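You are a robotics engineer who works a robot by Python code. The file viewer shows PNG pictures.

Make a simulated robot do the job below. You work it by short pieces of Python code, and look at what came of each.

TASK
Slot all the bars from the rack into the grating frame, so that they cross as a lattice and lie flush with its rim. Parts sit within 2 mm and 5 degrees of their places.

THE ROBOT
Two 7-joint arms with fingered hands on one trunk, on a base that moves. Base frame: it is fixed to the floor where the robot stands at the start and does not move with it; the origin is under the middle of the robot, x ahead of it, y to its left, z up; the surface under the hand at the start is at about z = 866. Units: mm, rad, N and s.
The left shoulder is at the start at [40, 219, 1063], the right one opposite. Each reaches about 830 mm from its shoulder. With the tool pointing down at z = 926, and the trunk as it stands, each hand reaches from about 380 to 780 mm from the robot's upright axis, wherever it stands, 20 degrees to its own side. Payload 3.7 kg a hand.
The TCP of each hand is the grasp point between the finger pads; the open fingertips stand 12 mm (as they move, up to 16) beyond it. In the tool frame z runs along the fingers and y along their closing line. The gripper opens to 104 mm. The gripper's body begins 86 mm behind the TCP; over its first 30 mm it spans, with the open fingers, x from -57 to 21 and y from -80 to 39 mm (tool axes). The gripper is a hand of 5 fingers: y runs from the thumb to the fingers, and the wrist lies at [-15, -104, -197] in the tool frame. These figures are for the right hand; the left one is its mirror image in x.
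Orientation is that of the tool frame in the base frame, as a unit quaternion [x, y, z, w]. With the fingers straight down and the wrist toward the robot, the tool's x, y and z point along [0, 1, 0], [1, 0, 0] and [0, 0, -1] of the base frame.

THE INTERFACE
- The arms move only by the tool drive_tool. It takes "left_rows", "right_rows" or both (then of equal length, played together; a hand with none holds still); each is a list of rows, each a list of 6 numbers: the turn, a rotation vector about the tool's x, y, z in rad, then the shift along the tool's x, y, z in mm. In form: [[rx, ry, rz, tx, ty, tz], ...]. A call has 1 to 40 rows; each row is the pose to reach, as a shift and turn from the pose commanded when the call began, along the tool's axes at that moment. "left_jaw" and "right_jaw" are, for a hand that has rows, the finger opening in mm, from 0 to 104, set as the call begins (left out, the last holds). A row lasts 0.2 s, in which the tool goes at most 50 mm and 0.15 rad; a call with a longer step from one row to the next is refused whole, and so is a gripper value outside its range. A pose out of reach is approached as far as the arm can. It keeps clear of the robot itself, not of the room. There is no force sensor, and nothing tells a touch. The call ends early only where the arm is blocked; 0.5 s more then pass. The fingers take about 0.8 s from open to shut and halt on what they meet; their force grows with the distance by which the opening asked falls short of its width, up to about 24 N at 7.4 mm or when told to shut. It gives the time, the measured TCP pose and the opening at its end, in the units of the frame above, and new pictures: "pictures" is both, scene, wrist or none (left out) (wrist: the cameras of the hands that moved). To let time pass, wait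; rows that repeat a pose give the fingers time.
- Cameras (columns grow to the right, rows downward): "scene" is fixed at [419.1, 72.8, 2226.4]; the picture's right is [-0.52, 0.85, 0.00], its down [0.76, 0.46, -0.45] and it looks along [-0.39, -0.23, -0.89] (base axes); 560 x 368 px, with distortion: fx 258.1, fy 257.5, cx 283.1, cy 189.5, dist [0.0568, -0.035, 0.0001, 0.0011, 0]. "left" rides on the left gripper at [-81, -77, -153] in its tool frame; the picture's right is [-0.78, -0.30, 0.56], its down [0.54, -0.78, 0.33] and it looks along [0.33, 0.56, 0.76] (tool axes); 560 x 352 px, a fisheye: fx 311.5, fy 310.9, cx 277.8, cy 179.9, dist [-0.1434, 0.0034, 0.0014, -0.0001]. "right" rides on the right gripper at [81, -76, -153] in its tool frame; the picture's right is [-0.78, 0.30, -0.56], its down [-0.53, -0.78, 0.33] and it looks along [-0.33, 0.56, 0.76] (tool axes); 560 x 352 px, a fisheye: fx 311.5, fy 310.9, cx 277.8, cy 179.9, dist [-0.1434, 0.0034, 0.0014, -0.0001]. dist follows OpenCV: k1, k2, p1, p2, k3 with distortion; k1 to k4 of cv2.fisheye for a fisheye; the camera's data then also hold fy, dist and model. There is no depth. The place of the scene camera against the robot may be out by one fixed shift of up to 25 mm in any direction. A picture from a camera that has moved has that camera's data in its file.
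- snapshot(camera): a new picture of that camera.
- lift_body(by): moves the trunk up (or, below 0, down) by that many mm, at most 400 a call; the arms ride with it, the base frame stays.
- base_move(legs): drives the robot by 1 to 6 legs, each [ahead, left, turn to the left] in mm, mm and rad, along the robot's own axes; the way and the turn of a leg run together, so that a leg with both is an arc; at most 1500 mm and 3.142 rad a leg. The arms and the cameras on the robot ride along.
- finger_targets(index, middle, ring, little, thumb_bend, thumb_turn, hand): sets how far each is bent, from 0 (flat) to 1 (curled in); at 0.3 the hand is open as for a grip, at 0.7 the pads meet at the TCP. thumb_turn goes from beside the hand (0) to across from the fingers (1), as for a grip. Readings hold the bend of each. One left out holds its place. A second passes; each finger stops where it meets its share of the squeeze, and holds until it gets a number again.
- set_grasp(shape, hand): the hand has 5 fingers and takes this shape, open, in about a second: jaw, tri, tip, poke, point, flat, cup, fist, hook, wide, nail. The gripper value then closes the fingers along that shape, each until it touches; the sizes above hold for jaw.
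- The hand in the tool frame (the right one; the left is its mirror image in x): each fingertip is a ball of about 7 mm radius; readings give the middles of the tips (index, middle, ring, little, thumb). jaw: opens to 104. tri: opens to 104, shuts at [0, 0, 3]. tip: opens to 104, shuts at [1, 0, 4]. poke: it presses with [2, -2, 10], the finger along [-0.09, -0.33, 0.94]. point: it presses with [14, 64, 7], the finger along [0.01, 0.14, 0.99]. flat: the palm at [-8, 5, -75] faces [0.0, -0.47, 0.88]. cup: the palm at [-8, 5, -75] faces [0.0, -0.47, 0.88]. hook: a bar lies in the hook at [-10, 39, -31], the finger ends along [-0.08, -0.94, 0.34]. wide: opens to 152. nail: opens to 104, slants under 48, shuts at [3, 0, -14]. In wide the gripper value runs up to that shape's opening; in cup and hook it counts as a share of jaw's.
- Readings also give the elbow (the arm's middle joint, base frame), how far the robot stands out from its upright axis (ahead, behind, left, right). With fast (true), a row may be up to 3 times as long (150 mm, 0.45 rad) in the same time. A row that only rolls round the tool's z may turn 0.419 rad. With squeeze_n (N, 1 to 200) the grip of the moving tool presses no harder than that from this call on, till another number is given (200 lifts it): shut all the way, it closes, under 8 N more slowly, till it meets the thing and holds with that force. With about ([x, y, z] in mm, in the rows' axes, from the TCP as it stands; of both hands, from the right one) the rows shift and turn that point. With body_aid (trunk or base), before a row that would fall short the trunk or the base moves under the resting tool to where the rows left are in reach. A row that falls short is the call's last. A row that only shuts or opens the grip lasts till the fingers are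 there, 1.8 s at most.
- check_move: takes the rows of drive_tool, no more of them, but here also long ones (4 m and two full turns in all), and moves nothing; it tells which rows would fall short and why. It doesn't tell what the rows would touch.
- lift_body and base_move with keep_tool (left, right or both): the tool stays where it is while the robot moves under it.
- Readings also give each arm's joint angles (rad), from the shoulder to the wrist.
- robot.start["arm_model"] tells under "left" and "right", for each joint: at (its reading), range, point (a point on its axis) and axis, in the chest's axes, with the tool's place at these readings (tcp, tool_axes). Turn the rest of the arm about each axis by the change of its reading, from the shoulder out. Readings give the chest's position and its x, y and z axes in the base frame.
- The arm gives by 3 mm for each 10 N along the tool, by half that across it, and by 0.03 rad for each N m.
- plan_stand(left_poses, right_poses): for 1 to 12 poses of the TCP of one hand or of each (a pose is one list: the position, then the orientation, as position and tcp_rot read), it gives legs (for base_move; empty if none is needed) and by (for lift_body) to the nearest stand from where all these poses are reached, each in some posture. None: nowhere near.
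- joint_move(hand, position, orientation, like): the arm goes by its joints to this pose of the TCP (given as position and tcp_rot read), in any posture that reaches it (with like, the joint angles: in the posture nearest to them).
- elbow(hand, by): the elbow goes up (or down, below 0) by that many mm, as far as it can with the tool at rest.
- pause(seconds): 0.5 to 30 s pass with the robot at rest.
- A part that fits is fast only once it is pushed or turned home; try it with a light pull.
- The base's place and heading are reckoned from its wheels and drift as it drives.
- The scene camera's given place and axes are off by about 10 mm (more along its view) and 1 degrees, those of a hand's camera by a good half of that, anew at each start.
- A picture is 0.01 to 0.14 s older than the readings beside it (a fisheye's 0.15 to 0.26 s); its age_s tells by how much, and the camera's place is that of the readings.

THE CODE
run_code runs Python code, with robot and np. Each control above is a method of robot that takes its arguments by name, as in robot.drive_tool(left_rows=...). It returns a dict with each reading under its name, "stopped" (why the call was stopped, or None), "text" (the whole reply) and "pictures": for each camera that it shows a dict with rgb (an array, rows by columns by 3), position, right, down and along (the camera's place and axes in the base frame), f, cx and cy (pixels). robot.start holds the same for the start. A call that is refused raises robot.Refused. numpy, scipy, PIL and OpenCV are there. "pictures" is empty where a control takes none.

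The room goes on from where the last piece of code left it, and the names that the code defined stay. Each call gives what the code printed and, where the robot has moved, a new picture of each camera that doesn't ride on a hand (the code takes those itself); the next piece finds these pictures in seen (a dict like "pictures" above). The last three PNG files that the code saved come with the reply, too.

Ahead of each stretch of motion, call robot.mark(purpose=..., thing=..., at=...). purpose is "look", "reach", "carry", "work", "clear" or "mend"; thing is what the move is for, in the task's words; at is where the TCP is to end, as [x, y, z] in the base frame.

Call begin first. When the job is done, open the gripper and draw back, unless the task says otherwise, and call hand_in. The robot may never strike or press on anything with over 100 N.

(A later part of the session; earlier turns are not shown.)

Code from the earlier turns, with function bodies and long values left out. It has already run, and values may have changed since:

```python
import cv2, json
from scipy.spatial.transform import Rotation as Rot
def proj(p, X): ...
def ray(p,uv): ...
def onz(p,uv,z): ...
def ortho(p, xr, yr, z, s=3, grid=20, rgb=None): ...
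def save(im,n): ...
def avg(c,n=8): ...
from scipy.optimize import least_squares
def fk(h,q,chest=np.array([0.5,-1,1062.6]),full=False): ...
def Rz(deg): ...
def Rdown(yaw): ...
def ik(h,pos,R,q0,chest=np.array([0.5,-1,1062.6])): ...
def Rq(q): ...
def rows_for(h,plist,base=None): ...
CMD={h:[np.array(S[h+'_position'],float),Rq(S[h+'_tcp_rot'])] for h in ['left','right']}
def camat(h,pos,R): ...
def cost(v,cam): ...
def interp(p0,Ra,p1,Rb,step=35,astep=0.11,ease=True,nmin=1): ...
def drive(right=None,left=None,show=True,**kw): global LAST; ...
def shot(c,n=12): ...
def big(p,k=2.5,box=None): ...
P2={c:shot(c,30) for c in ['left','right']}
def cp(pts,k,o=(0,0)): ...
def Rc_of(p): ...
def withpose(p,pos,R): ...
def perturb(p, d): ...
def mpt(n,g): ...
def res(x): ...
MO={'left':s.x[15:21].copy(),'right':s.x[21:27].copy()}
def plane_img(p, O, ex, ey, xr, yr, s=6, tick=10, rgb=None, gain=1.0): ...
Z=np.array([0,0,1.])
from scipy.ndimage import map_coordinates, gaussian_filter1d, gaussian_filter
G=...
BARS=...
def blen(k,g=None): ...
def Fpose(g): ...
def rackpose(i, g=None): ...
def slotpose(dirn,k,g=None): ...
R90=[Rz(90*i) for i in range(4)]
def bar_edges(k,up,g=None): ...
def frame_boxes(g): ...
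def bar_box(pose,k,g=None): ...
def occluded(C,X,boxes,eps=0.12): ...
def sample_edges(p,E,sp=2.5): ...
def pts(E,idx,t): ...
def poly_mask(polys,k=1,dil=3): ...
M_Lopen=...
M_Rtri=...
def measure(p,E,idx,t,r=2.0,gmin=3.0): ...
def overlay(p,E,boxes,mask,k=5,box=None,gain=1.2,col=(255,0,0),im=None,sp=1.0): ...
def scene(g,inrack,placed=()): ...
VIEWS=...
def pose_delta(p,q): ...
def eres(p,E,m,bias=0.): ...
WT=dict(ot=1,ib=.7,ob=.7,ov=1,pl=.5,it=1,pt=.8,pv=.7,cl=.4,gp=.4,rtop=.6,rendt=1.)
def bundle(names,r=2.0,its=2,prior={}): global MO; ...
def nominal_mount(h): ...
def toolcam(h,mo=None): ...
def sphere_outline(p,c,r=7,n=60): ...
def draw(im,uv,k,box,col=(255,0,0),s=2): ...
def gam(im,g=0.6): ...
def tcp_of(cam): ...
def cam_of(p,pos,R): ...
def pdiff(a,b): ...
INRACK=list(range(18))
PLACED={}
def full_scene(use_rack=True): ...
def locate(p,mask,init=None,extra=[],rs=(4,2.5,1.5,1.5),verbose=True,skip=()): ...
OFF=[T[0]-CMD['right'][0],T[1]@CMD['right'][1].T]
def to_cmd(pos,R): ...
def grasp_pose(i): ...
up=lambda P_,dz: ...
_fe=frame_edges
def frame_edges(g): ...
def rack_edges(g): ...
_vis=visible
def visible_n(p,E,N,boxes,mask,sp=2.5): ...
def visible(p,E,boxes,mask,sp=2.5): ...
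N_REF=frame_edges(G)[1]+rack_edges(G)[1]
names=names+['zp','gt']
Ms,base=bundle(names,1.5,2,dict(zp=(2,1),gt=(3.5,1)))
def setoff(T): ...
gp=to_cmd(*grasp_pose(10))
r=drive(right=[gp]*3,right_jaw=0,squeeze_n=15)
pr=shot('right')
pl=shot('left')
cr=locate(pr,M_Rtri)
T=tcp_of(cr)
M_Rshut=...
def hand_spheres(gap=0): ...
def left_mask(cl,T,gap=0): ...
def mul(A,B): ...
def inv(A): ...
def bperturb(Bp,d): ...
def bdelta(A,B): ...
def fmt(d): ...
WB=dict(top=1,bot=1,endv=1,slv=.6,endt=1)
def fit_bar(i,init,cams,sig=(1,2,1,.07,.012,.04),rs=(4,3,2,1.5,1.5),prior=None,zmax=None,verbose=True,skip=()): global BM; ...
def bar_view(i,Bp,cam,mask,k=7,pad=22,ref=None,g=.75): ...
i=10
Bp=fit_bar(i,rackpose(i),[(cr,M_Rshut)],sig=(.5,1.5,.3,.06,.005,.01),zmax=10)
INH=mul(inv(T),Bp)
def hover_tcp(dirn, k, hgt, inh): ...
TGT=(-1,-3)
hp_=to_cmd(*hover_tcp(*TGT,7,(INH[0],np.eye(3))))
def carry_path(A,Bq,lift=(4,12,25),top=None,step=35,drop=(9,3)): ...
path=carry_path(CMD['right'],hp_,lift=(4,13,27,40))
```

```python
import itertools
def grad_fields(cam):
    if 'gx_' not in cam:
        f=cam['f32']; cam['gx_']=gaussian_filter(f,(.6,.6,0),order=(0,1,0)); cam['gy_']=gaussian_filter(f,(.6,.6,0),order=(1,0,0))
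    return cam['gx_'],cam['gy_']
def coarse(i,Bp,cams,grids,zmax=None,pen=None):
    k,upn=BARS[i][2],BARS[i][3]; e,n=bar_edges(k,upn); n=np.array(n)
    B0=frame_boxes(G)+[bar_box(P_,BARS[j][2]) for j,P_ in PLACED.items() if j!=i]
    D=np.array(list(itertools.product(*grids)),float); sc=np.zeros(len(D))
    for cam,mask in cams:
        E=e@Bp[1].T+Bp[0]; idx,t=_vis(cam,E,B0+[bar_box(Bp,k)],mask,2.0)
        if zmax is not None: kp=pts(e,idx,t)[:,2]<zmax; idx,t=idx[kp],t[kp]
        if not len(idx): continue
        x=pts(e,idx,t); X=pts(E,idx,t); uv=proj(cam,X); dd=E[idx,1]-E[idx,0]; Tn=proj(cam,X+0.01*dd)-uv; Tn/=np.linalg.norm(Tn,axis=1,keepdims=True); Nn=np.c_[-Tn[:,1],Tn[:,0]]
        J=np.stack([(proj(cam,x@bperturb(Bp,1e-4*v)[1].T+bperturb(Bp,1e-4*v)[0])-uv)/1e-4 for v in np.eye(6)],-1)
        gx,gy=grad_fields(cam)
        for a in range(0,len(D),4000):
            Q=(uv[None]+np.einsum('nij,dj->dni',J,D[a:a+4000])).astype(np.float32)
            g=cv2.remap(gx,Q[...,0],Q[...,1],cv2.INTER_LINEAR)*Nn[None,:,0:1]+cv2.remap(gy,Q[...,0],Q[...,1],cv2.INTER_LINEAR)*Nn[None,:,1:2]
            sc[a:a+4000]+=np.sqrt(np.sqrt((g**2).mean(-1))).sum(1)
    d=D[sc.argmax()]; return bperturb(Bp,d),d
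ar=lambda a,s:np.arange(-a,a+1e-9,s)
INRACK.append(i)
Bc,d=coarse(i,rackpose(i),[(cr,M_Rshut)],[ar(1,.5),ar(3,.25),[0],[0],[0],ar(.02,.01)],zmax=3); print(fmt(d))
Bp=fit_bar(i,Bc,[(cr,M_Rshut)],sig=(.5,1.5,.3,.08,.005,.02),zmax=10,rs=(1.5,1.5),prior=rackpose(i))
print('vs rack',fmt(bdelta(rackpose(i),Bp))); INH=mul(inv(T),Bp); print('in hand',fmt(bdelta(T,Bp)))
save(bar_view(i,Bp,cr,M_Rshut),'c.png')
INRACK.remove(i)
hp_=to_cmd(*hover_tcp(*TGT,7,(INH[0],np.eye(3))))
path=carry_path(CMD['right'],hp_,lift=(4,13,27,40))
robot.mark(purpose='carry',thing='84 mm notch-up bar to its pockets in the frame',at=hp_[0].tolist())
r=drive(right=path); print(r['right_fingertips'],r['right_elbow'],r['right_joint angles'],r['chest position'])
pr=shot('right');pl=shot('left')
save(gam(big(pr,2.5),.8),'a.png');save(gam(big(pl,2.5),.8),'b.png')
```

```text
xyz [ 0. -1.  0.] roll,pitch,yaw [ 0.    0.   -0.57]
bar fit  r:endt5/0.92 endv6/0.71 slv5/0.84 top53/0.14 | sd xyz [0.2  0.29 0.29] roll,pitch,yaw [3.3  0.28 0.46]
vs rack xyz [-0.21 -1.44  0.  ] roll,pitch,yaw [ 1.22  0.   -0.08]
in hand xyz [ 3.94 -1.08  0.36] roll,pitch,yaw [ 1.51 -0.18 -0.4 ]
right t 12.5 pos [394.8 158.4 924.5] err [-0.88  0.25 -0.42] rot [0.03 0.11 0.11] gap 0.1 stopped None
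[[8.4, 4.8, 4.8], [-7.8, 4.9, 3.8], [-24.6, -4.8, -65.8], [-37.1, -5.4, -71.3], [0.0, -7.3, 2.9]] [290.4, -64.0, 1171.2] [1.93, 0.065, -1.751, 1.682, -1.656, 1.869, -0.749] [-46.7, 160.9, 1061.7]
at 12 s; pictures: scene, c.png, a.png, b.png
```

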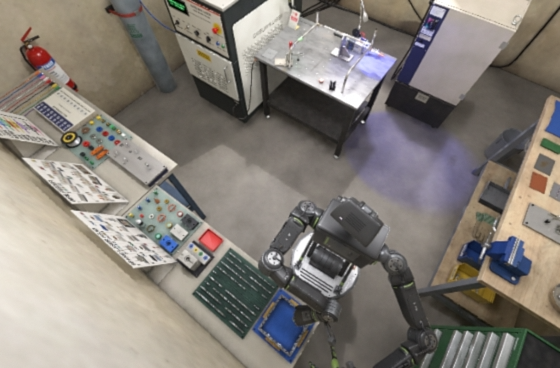

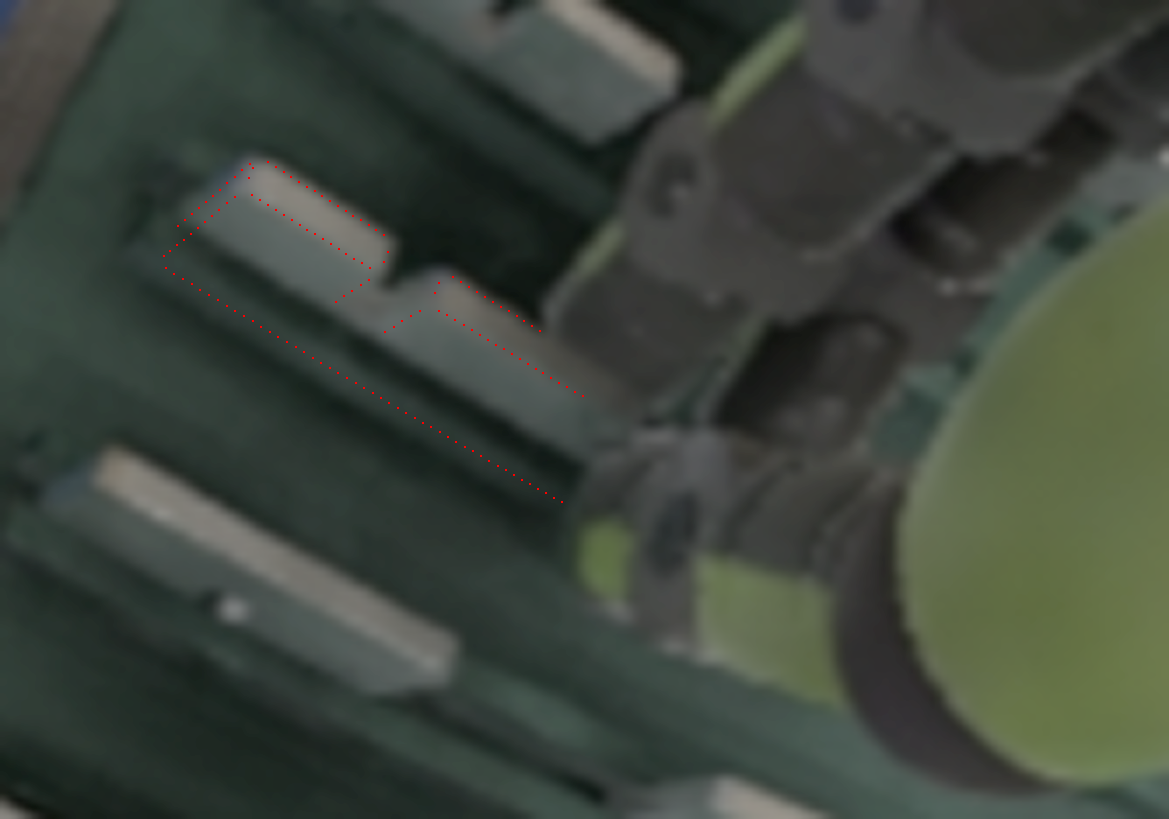

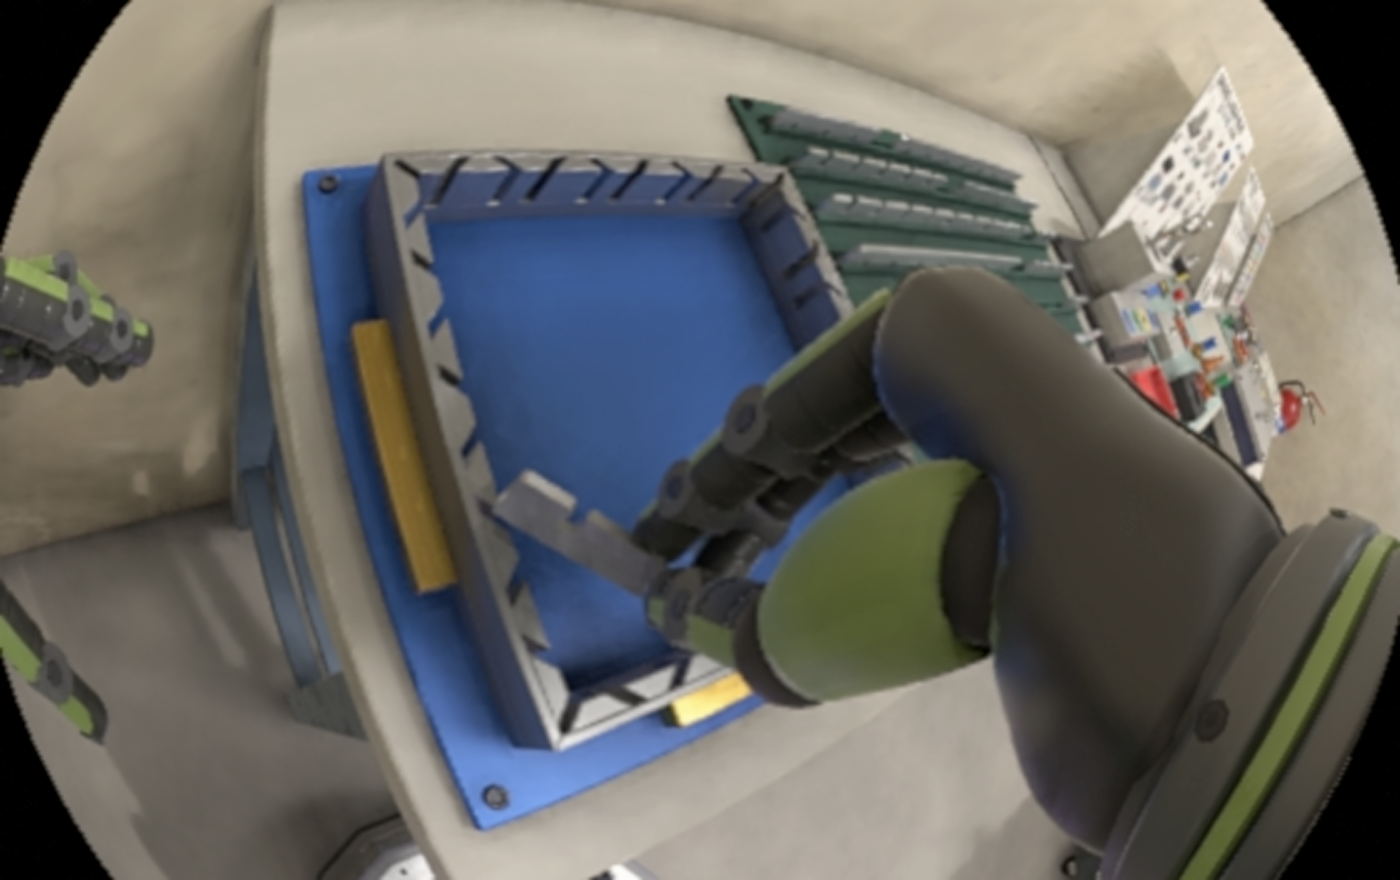

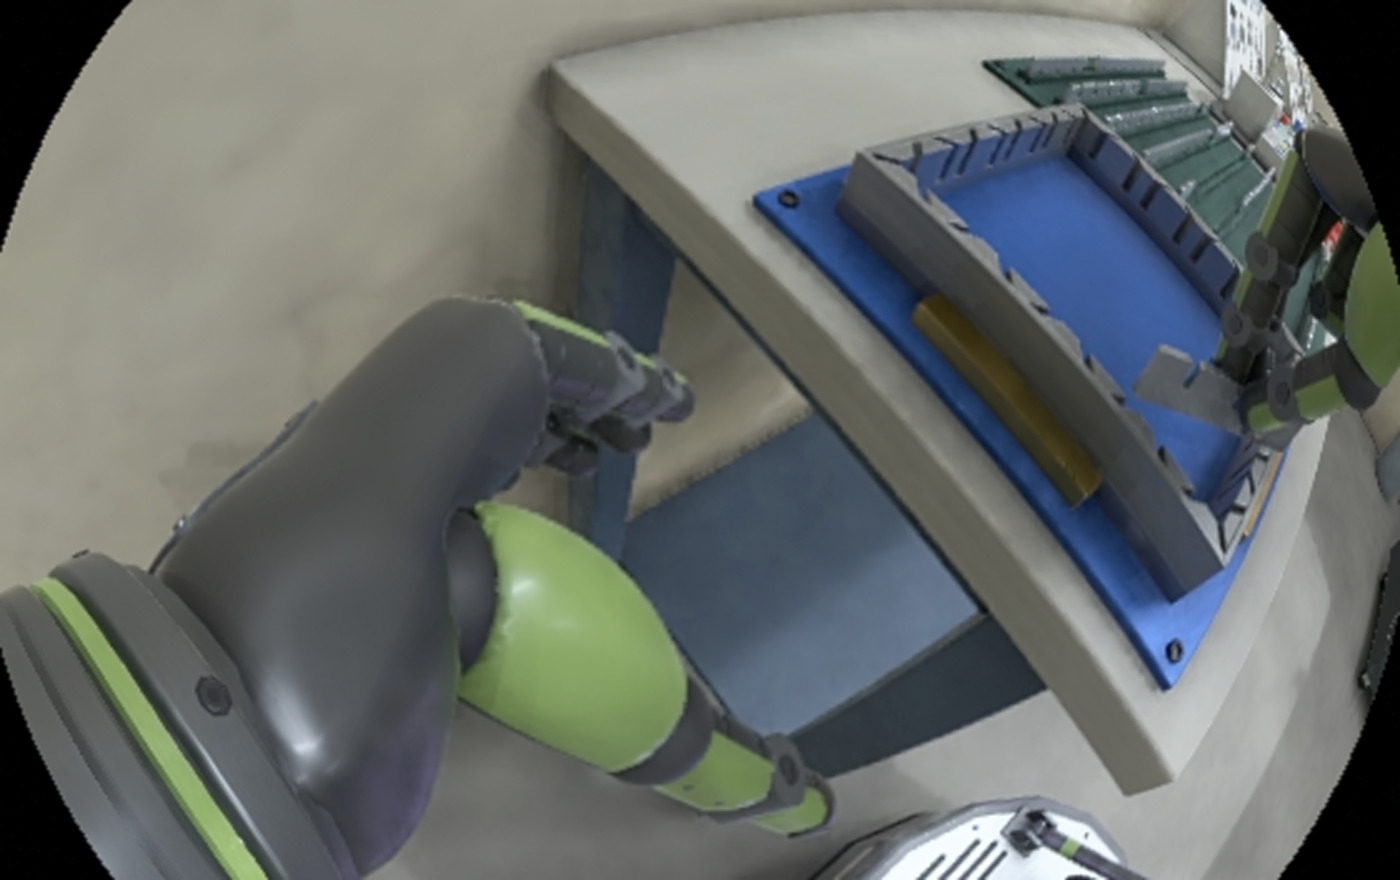

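```python
def held_box(Bp,i,m=1.5):
    b=bar_box(Bp,BARS[i][2]); return (b[0],b[1],b[2]-m,b[3]+m)
def cmd_actual(): return CMD['right'][0]+OFF[0],OFF[1]@CMD['right'][1]
CL=VIEWS[0]['cam']
cr=locate(pr,M_Rshut,extra=[held_box(mul(cmd_actual(),INH),i,3)]); T=tcp_of(cr); print('vs cmd',pdiff(T,CMD['right']))
ml=left_mask(CL,T); cl=locate(pl,ml,init=CL,extra=[held_box(mul(T,INH),i,3)],rs=(2.5,1.5,1.5))
B0_=mul(T,(INH[0],np.eye(3)))
Bc,d=coarse(i,B0_,[(cr,M_Rshut),(cl,ml)],[ar(1,.5),ar(2.5,.33),ar(1.5,.5),ar(.15,.025),ar(.02,.02),ar(.04,.02)]); print(fmt(d))
Bp=fit_bar(i,Bc,[(cr,M_Rshut),(cl,ml)],sig=(1,2,1.5,.1,.02,.04),rs=(2,1.5,1.5),prior=B0_)
print('in hand',fmt(bdelta(T,Bp))); print('vs slot',fmt(bdelta(slotpose(*TGT),Bp)))
save(bar_view(i,Bp,cr,M_Rshut,ref=slotpose(*TGT)),'a.png');save(bar_view(i,Bp,cl,ml,ref=slotpose(*TGT)),'b.png')
E,N,B=full_scene(); save(overlay(cr,E,B,M_Rshut,5,(110,50,360,340),sp=2),'c.png')
```

```text
right fit n 1502 med 0.26 delta [ 0.05   0.511  1.93  -0.002  0.001  0.001]
vs cmd (array([ 0.42, -1.32, -0.57]), array([-0.12,  0.11,  0.09]))
left fit n 1100 med 0.19 delta [ 0.109  0.236 -0.965  0.001  0.001  0.001]
xyz [1.   1.46 0.  ] roll,pitch,yaw [ 5.73 -1.15 -1.15]
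bar fit  r:bot42/0.16 endt4/0.68 endv17/0.19 slv6/0.80 top52/0.29 l:bot31/0.11 endv17/0.25 slv9/0.15 top16/0.12 | sd xyz [0.13 0.31 0.32] roll,pitch,yaw [0.38 0.51 0.5 ]
in hand xyz [ 4.73 -0.06 -0.04] roll,pitch,yaw [ 5.11 -1.17 -0.58]
vs slot xyz [ -0.16   1.18 -26.73] roll,pitch,yaw [ 5.21 -1.18 -0.38]
at 12 s; pictures: a.png, b.png, c.png
```

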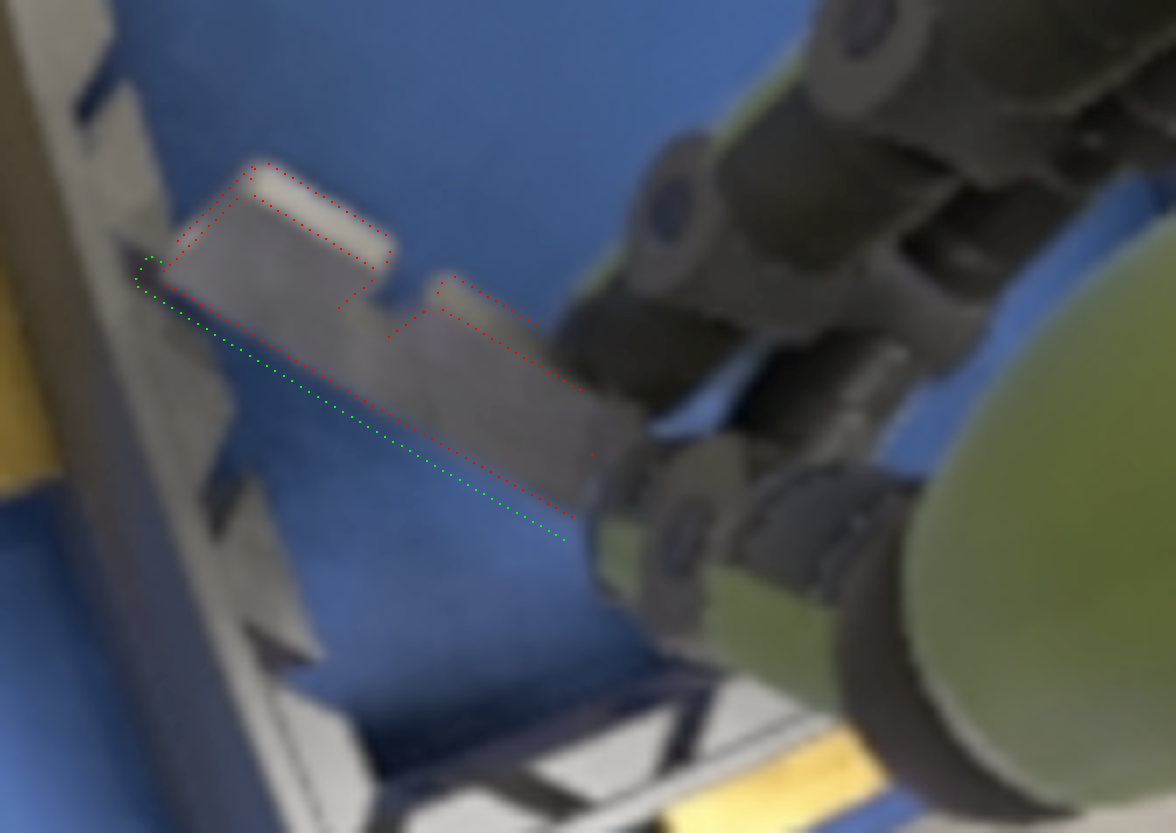

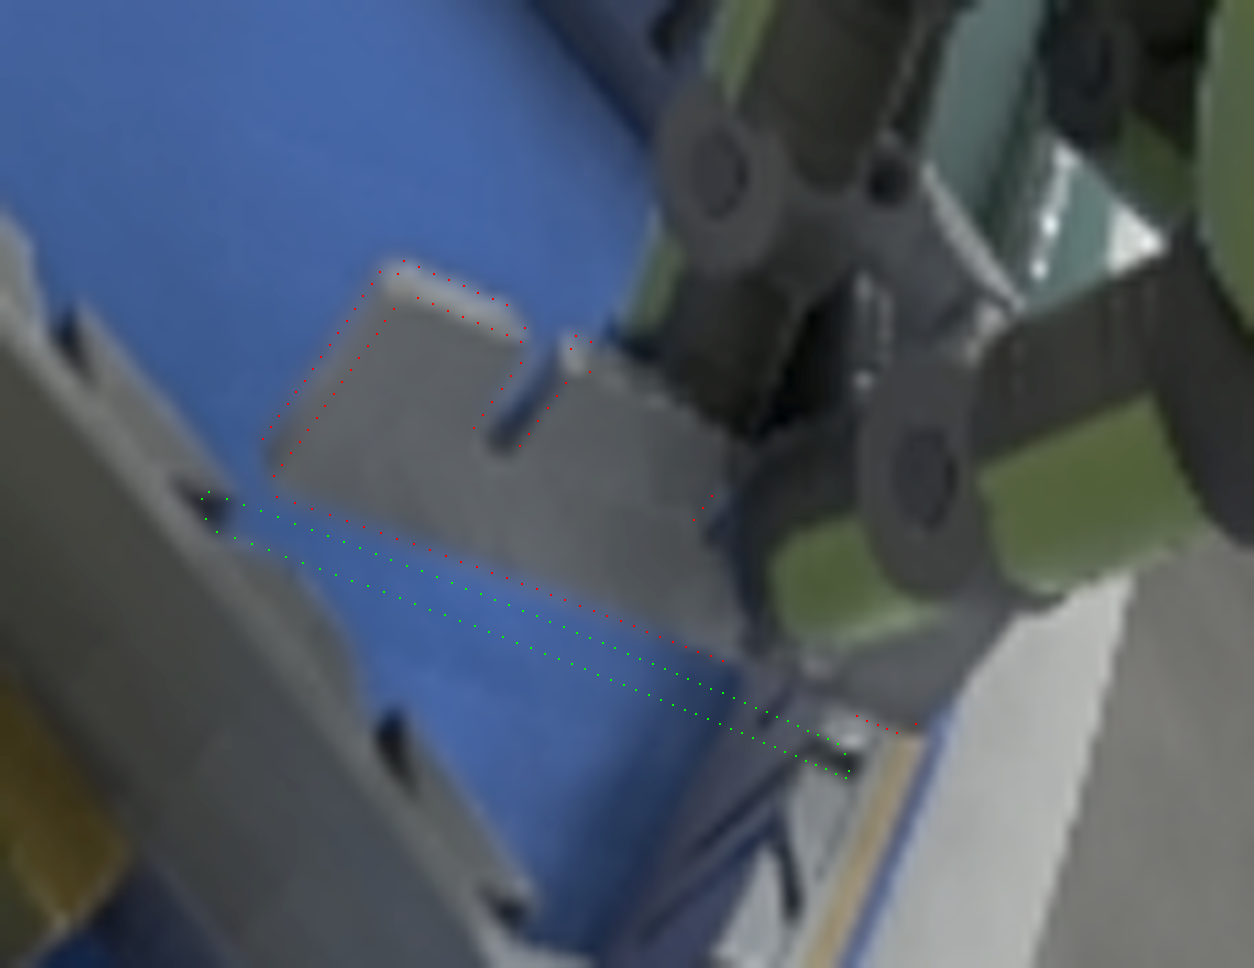

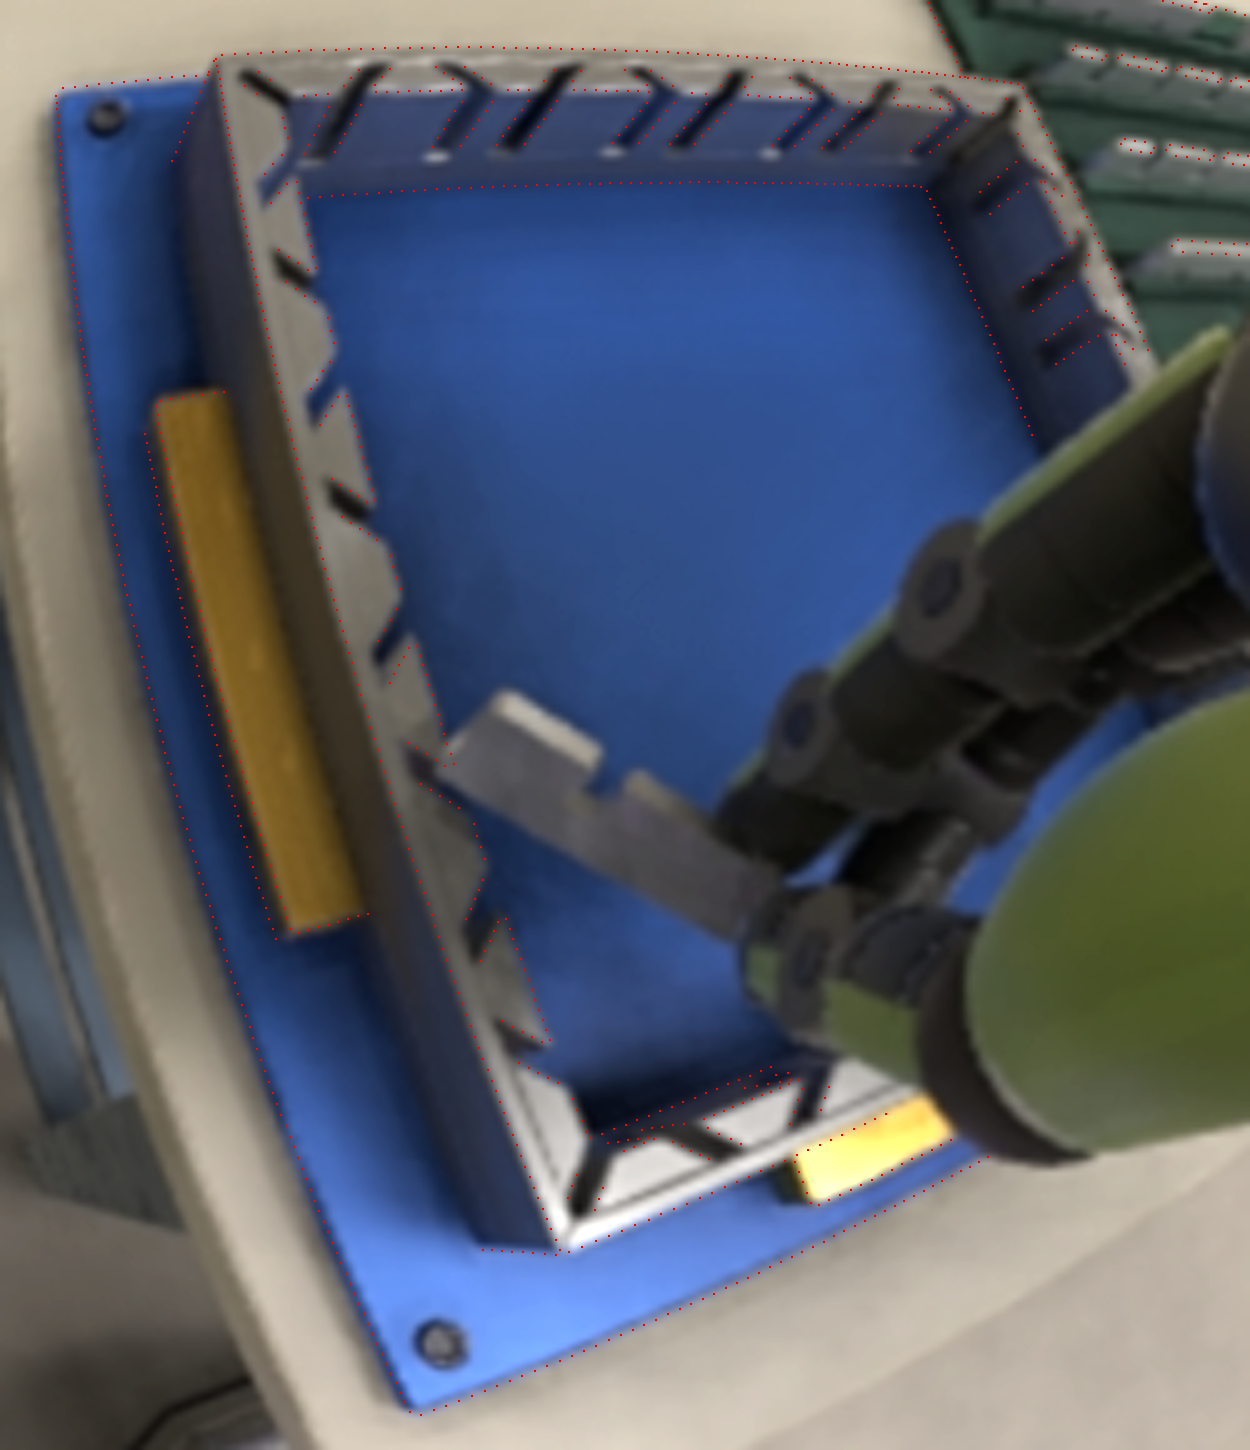

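```python
def bundle(names,r=2.0,its=2,prior={},show=True):
    global MO
    for it in range(its):
        Ms=[]
        for v in VIEWS:
            E,N,B=scene(G,v['inrack']); idx,t=visible(v['cam'],E,B+v.get('extra',[]),v['mask'],2.5)
            if v['h']=='left': kp=~np.isin(N[idx],['rtop','rendt'] if v['cam']['position'][2]<1100 else ['rendt']); idx,t=idx[kp],t[kp]
            m=measure(v['cam'],E,idx,t,r); m['w']=m['w']*np.array([WT[n] for n in N[m['idx']]])*v.get('w',1); m['N']=N[m['idx']]; Ms.append(m)
        n=len(names)
        x=np.r_[[G.get(k,0.) for k in names],MO['left'],MO['right'],np.concatenate([pose_delta(v['raw'],v['cam']) for v in VIEWS])]
        def parts(x,only=None):
            g=dict(G); g.update(zip(names,x[:n])); out=[]; cache={}
            for i,(v,m) in enumerate(zip(VIEWS,Ms)):
                if only is not None and i!=only: out.append(base[i]); continue
                key=tuple(v['inrack'])
                if key not in cache: cache[key]=scene(g,v['inrack'])[0]
                out.append(eres(perturb(v['raw'],x[n+12+6*i:n+18+6*i]),cache[key],m,g['bias_'+v['h']]))
            pr=[x[n:n+3]/4,x[n+3:n+6]/.007,x[n+6:n+9]/4,x[n+9:n+12]/.007]
            for i,v in enumerate(VIEWS):
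                d=x[n+12+6*i:n+18+6*i]-(x[n:n+6] if v['h']=='left' else x[n+6:n+12]); pr+=[d[:3]/v['wpos'],d[3:]/.003]
            pr.append(np.array([(g[k]-prior[k][0])/prior[k][1] for k in names if k in prior]))
            return out,np.concatenate(pr)
        for gn in range(2):
            base,pr=parts(x); r0=np.concatenate(base); w=np.concatenate([m['w'] for m in Ms])/0.8/np.sqrt(1+(r0/0.4)**2)
            f0=np.r_[r0*w,pr]; J=np.zeros((len(f0),len(x)))
            for j in range(len(x)):
                e=1e-5; xx_=x.copy(); xx_[j]+=e
                o,p_=parts(xx_,None if j<n else ((j-n-12)//6 if j>=n+12 else -1)); J[:,j]=(np.r_[np.concatenate(o)*w,p_]-f0)/e
            H=J.T@J+1e-6*np.eye(len(x)); x=x-np.linalg.solve(H,J.T@f0)
        G.update(zip(names,x[:n])); MO={'left':x[n:n+6].copy(),'right':x[n+6:n+12].copy()}
        for i,v in enumerate(VIEWS): v['cam']=perturb(v['raw'],x[n+12+6*i:n+18+6*i])
        base,_=parts(x)
    print('med res',[round(float(np.median(np.abs(b))),2) for b in base])
    sd=np.sqrt(np.diag(np.linalg.inv(H)))
    if show: print(' '.join(f'{k}={G[k]:.2f}({s:.2f})' for k,s in zip(names,sd))); print(MO); print(x[n+12:].reshape(-1,6))
    return Ms,base
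VIEWS.append(dict(h='right',raw=pr,cam=cr,mask=M_Rshut,inrack=list(INRACK),wpos=1,extra=[held_box(Bp,i)]))
VIEWS.append(dict(h='left',raw=pl,cam=cl,mask=ml,inrack=list(INRACK),wpos=1,extra=[held_box(Bp,i)]))
Ms,base=bundle(names,1.5,3,dict(zp=(2,1),gt=(3.5,1)))
for v,m,b in list(zip(VIEWS,Ms,base))[-3:]:
    print(v['h'],' '.join(f"{n}{(m['N']==n).sum()}/{np.median(np.abs(b[m['N']==n])):.2f}" for n in sorted(set(m['N']))))
cr=VIEWS[-2]['cam'];cl=VIEWS[-1]['cam'];T=tcp_of(cr); print('vs cmd',pdiff(T,CMD['right']))
Bp=fit_bar(i,Bp,[(cr,M_Rshut),(cl,ml)],sig=(1,2,1.5,.1,.02,.04),rs=(2,1.5,1.5),prior=mul(T,(INH[0],np.eye(3))))
print('in hand',fmt(bdelta(T,Bp))); print('vs slot',fmt(bdelta(slotpose(*TGT),Bp)))
# residual map
def resmap(v,m,b,k=4,box=(0,0,560,352)):
    im=gam(big(v['cam'],k,box),.8)
    for uv,n_,r_,w_ in zip(m['uv'],m['n'],b,m['w']):
        a=((uv-box[:2]+.5)*k-.5); c=a+n_*r_*k*5
        cv2.line(im,tuple(a.round().astype(int).tolist()),tuple(c.round().astype(int).tolist()),(255,0,0) if w_>.4 else (255,255,0),1)
    return im
save(resmap(VIEWS[-2],Ms[-2],base[-2],4,(110,30,440,340)),'a.png');save(resmap(VIEWS[-1],Ms[-1],base[-1],5,(295,15,545,285)),'b.png')
```

```text
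med res [0.19, 0.16, 0.14, 0.14, 0.12, 0.11, 0.17, 0.26, 0.19]
fx=450.40(1.42) fy=101.66(1.26) fyaw=-4.65(0.18) zt=897.13(1.75) ho=89.20(0.34) hi=79.62(0.31) H=29.89(0.28) hp=109.52(0.43) pitch=25.91(0.10) wp=3.94(0.16) wt=3.88(0.10) cl=39.70(0.28) cw=12.36(0.11) ch=9.15(0.40) gx=454.53(1.60) gy=-178.38(1.30) gyaw=-4.68(0.18) gz=866.33(1.86) gu0=-141.79(1.03) gu1=137.86(0.48) gv=161.59(0.64) bz=886.72(1.78) rp=28.95(0.12) ve=147.91(0.60) L0=238.21(0.96) bt=3.30(0.09) sw=4.95(0.20) bias_left=0.12(0.03) bias_right=0.20(0.03) zp=0.75(0.43) gt=4.07(0.68)
{'left': array([-5.919, -0.648,  0.592,  0.   ,  0.005,  0.003]), 'right': array([ 1.856,  2.897,  4.564, -0.003,  0.005,  0.002])}
[[-6.697  0.022  0.824  0.002  0.004  0.003]
 [ 1.888  3.301  4.058 -0.005  0.005  0.003]
 [-6.299 -0.861  0.464  0.001  0.006  0.002]
 [ 1.137  2.559  4.205 -0.002  0.006  0.   ]
 [-6.185 -1.092  1.79  -0.002  0.004  0.003]
 [ 2.363  1.245  5.189 -0.003  0.006  0.001]
 [ 3.003  3.169  4.549 -0.004  0.004  0.003]
 [ 1.383  3.155  5.571 -0.005  0.005  0.002]
 [-5.065 -1.034  0.224  0.     0.006  0.004]]
right cl119/0.12 gp8/0.17 gpb132/0.24 ib61/0.58 it100/0.10 ot157/0.22 ov8/0.64 pl157/0.22 pt117/0.14 pv56/0.12 rendt29/0.43 rtop554/0.16
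right cl70/0.10 gp55/0.53 gpb15/0.06 ib85/0.46 it104/0.21 ot210/0.15 ov15/0.17 pl52/0.22 plb108/1.41 pt113/0.19 pv97/0.28 rendt49/0.15 rtop222/0.24
left cl103/0.19 gp17/0.21 gpb12/0.22 ib65/0.34 it86/0.16 ob43/0.39 ot174/0.08 ov20/0.15 pl48/0.16 plb103/0.27 pt94/0.20 pv116/0.20
vs cmd (array([ 1.44, -1.31, -0.95]), array([-0.09,  0.1 ,  0.13]))
bar fit  r:bot42/0.15 endt5/0.37 endv17/0.20 slv8/0.93 top51/0.28 l:bot31/0.09 endv17/0.24 slv9/0.20 top16/0.12 | sd xyz [0.13 0.31 0.31] roll,pitch,yaw [0.38 0.5  0.49]
in hand xyz [ 4.66 -0.03  0.07] roll,pitch,yaw [ 5.08 -1.28 -0.49]
vs slot xyz [ -0.21   1.15 -26.77] roll,pitch,yaw [ 5.2  -1.26 -0.29]
at 12 s; pictures: a.png, b.png
```

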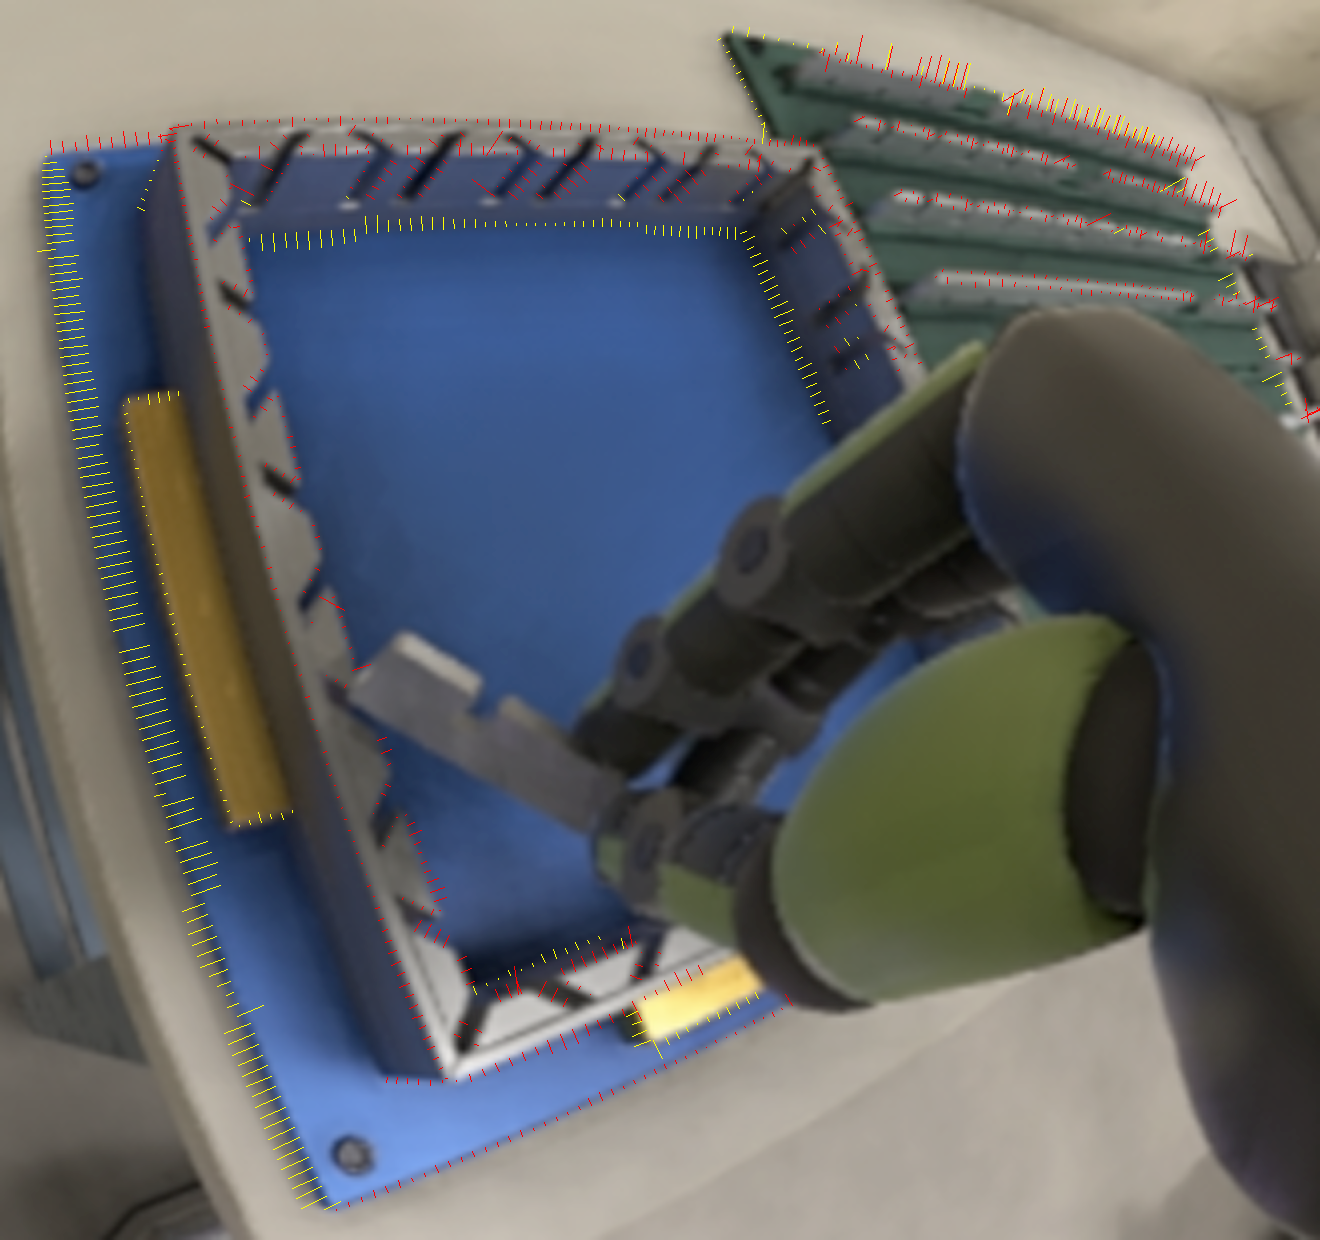

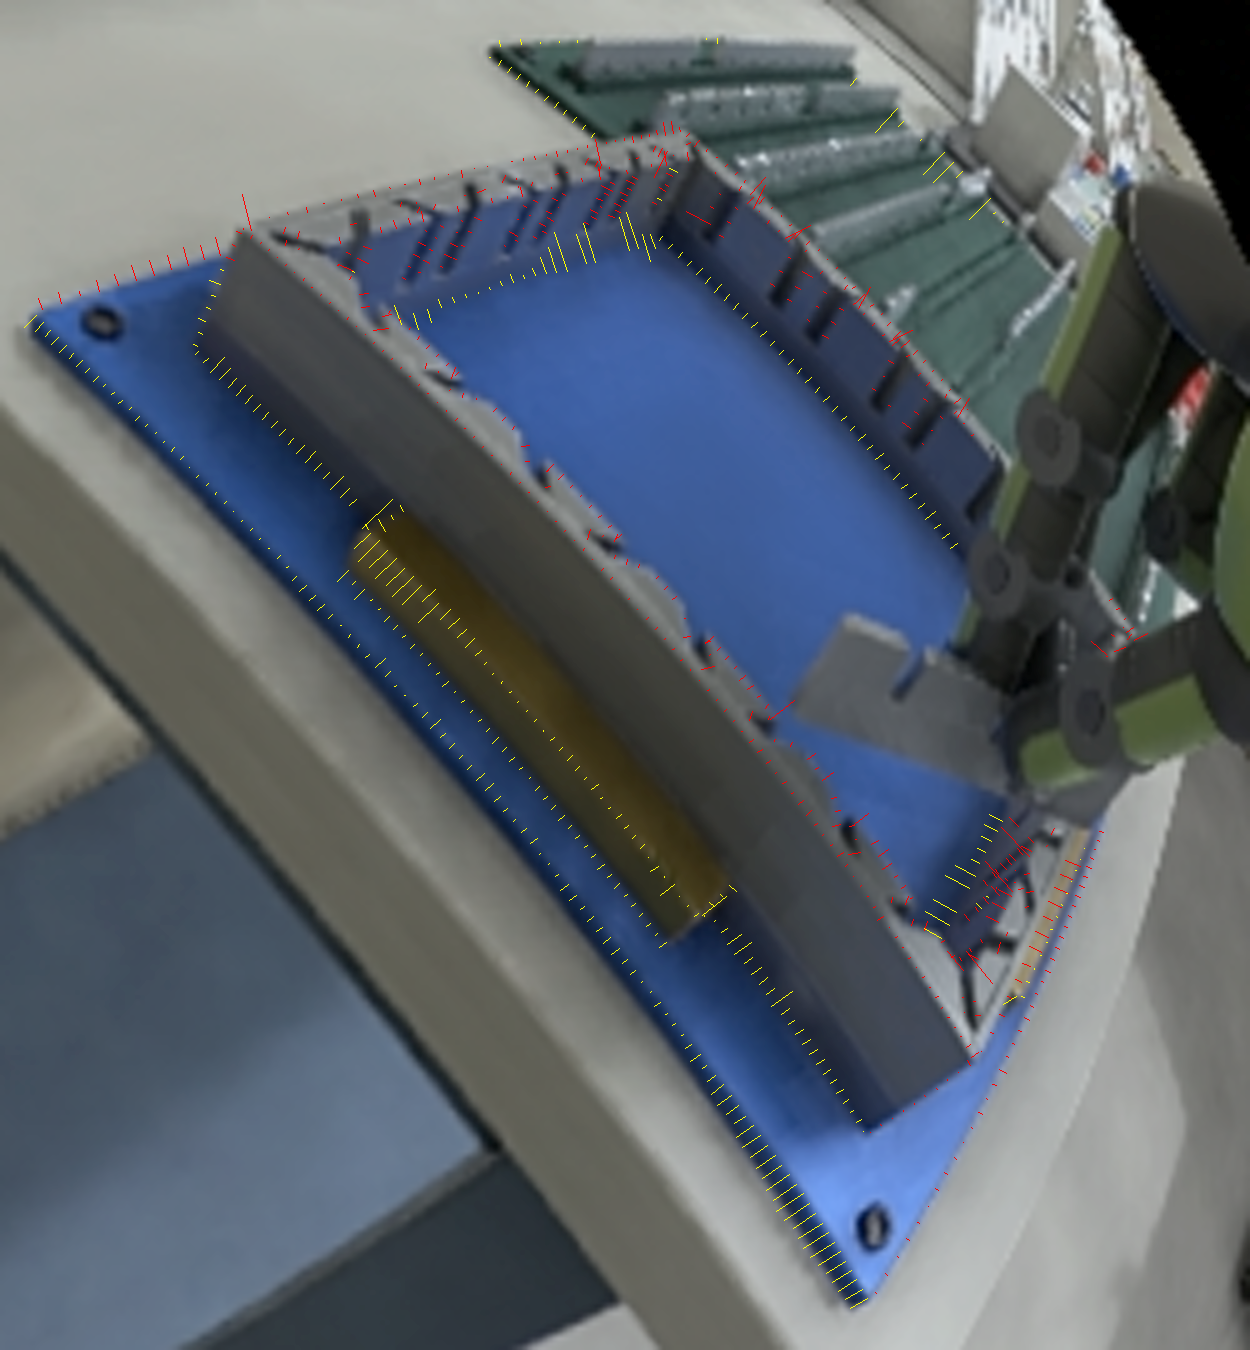

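```python
G['zp']=4.0; WT.update(ib=.15,ob=.15,plb=.5)
Ms,base=bundle(names,1.2,3,dict(zp=(4,.5),gt=(4,.5)))
for v,m,b in list(zip(VIEWS,Ms,base))[-3:]:
    print(v['h'],' '.join(f"{n}{(m['N']==n).sum()}/{np.median(np.abs(b[m['N']==n])):.2f}" for n in sorted(set(m['N']))))
# test intrinsics
INTR={h:{k:np.copy(P2[h][k]) for k in('f','fy','cx','cy','dist')} for h in('left','right')}
for h in ('left','right'):
    vs=[(v,m) for v,m in zip(VIEWS,Ms) if v['h']==h]; Es=[scene(G,v['inrack'])[0] for v,m in vs]
    def f(x):
        out=[]
        for j,((v,m),E) in enumerate(zip(vs,Es)):
            c=perturb(v['cam'],x[5+6*j:11+6*j]); c['f']=c['f']*(1+x[0]); c['fy']=c['fy']*(1+x[0]+x[4]); c['dist']=c['dist']+np.array([x[1],0,0,0]); c['cx']=c['cx']+x[2]; c['cy']=c['cy']+x[3]
            out.append(eres(c,E,m,G['bias_'+h])*m['w']/.3)
        return np.concatenate(out)
    x0=np.zeros(5+6*len(vs)); s=least_squares(f,x0,loss='cauchy',x_scale='jac')
    print(h,'cost',0.5*np.log1p(f(x0)**2).sum(),s.cost,s.x[:5]*[100,100,1,1,100])
```

```text
med res [0.13, 0.16, 0.12, 0.13, 0.11, 0.1, 0.16, 0.18, 0.14]
fx=450.45(1.42) fy=101.77(1.26) fyaw=-4.67(0.17) zt=897.10(1.75) ho=89.16(0.34) hi=79.59(0.31) H=30.59(0.27) hp=109.66(0.43) pitch=25.90(0.10) wp=3.96(0.16) wt=3.89(0.10) cl=39.68(0.28) cw=12.38(0.11) ch=9.87(0.40) gx=454.43(1.60) gy=-178.23(1.30) gyaw=-4.69(0.18) gz=866.32(1.84) gu0=-141.71(1.03) gu1=137.90(0.45) gv=161.57(0.64) bz=886.76(1.78) rp=28.94(0.12) ve=147.87(0.60) L0=238.12(0.96) bt=3.28(0.09) sw=5.03(0.21) bias_left=0.13(0.03) bias_right=0.21(0.03) zp=4.29(0.32) gt=4.13(0.44)
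{'left': array([-5.981, -0.675,  0.766,  0.   ,  0.005,  0.003]), 'right': array([ 1.686,  2.715,  4.569, -0.004,  0.005,  0.002])}
[[-6.78  -0.02   0.996  0.002  0.004  0.004]
 [ 1.706  3.117  4.05  -0.006  0.005  0.003]
 [-6.34  -0.876  0.594  0.001  0.006  0.002]
 [ 0.979  2.335  4.216 -0.002  0.006  0.   ]
 [-6.396 -1.115  2.066 -0.002  0.005  0.003]
 [ 2.227  1.055  5.211 -0.003  0.005  0.001]
 [ 2.839  3.005  4.522 -0.004  0.004  0.003]
 [ 1.192  2.986  5.612 -0.005  0.006  0.002]
 [-5.095 -1.059  0.431  0.001  0.006  0.004]]
right cl117/0.12 gp8/0.18 gpb131/0.24 ib61/0.11 it100/0.11 ot146/0.19 ov8/0.54 pl151/0.21 pt118/0.15 pv54/0.13 rendt23/0.36 rtop549/0.16
right cl71/0.11 gp42/0.49 gpb15/0.06 ib85/0.24 it104/0.22 ot210/0.16 ov15/0.16 pl52/0.20 plb108/0.11 pt113/0.20 pv94/0.26 rendt45/0.15 rtop204/0.20
left cl99/0.52 gp16/0.14 gpb12/0.19 ib60/0.16 it86/0.16 ob42/0.25 ot173/0.07 ov20/0.09 pl48/0.13 plb102/0.06 pt94/0.19 pv111/0.19
left cost 344.3227594820696 333.33930592766217 [-0.17   0.138 -0.267  0.316 -0.037]
right cost 729.6790080279599 714.6861314173424 [ 0.093 -0.048  0.438  0.382 -0.007]
at 12 s; pictures: none, as the robot has not moved
```

```python
cr=VIEWS[-2]['cam'];cl=VIEWS[-1]['cam'];T=tcp_of(cr); CL=cl
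for bh in (19.5,20,20.5,21):
    G['bh']=bh
    Bq=fit_bar(i,Bp,[(cr,M_Rshut),(cl,ml)],sig=(1,2,1.5,.1,.01,.04),rs=(1.5,1.5),prior=mul(T,(INH[0],np.eye(3))),verbose=False)
    print(bh,sum((np.log1p((m['r']/.3)**2)*m['w']).sum() for m in BM).round(2),'in hand',fmt(bdelta(T,Bq)),'| bottom vs slot',bdelta(slotpose(*TGT),mul(Bq,(np.array([0,0,bh]),np.eye(3))))[:3].round(2))
G['bh']=20.
box=(440,125,535,200); im=gam(big(cl,14,box),.8); save(im,'a.png')
w=plane_img(VIEWS[0]['cam'],Fpose(G)[0]-Fpose(G)[1][:,1]*G['hi'],Fpose(G)[1][:,0],Z,(-50,50),(-32,6),14,2,gain=2.2); save(w,'b.png')
```

```text
19.5 64.64 in hand xyz [4.57 0.38 0.73] roll,pitch,yaw [ 6.14 -0.44 -1.08] | bottom vs slot [-0.49 -0.51 -6.69]
20 76.51 in hand xyz [4.57 0.3  0.48] roll,pitch,yaw [ 5.14 -0.53 -1.14] | bottom vs slot [-0.52 -0.3  -6.41]
20.5 92.55 in hand xyz [4.59 0.23 0.21] roll,pitch,yaw [ 4.23 -0.64 -1.22] | bottom vs slot [-0.54 -0.1  -6.15]
21 111.99 in hand xyz [4.59 0.21 0.06] roll,pitch,yaw [ 3.41 -0.69 -1.33] | bottom vs slot [-0.56  0.15 -5.79]
at 12 s; pictures: a.png, b.png
```

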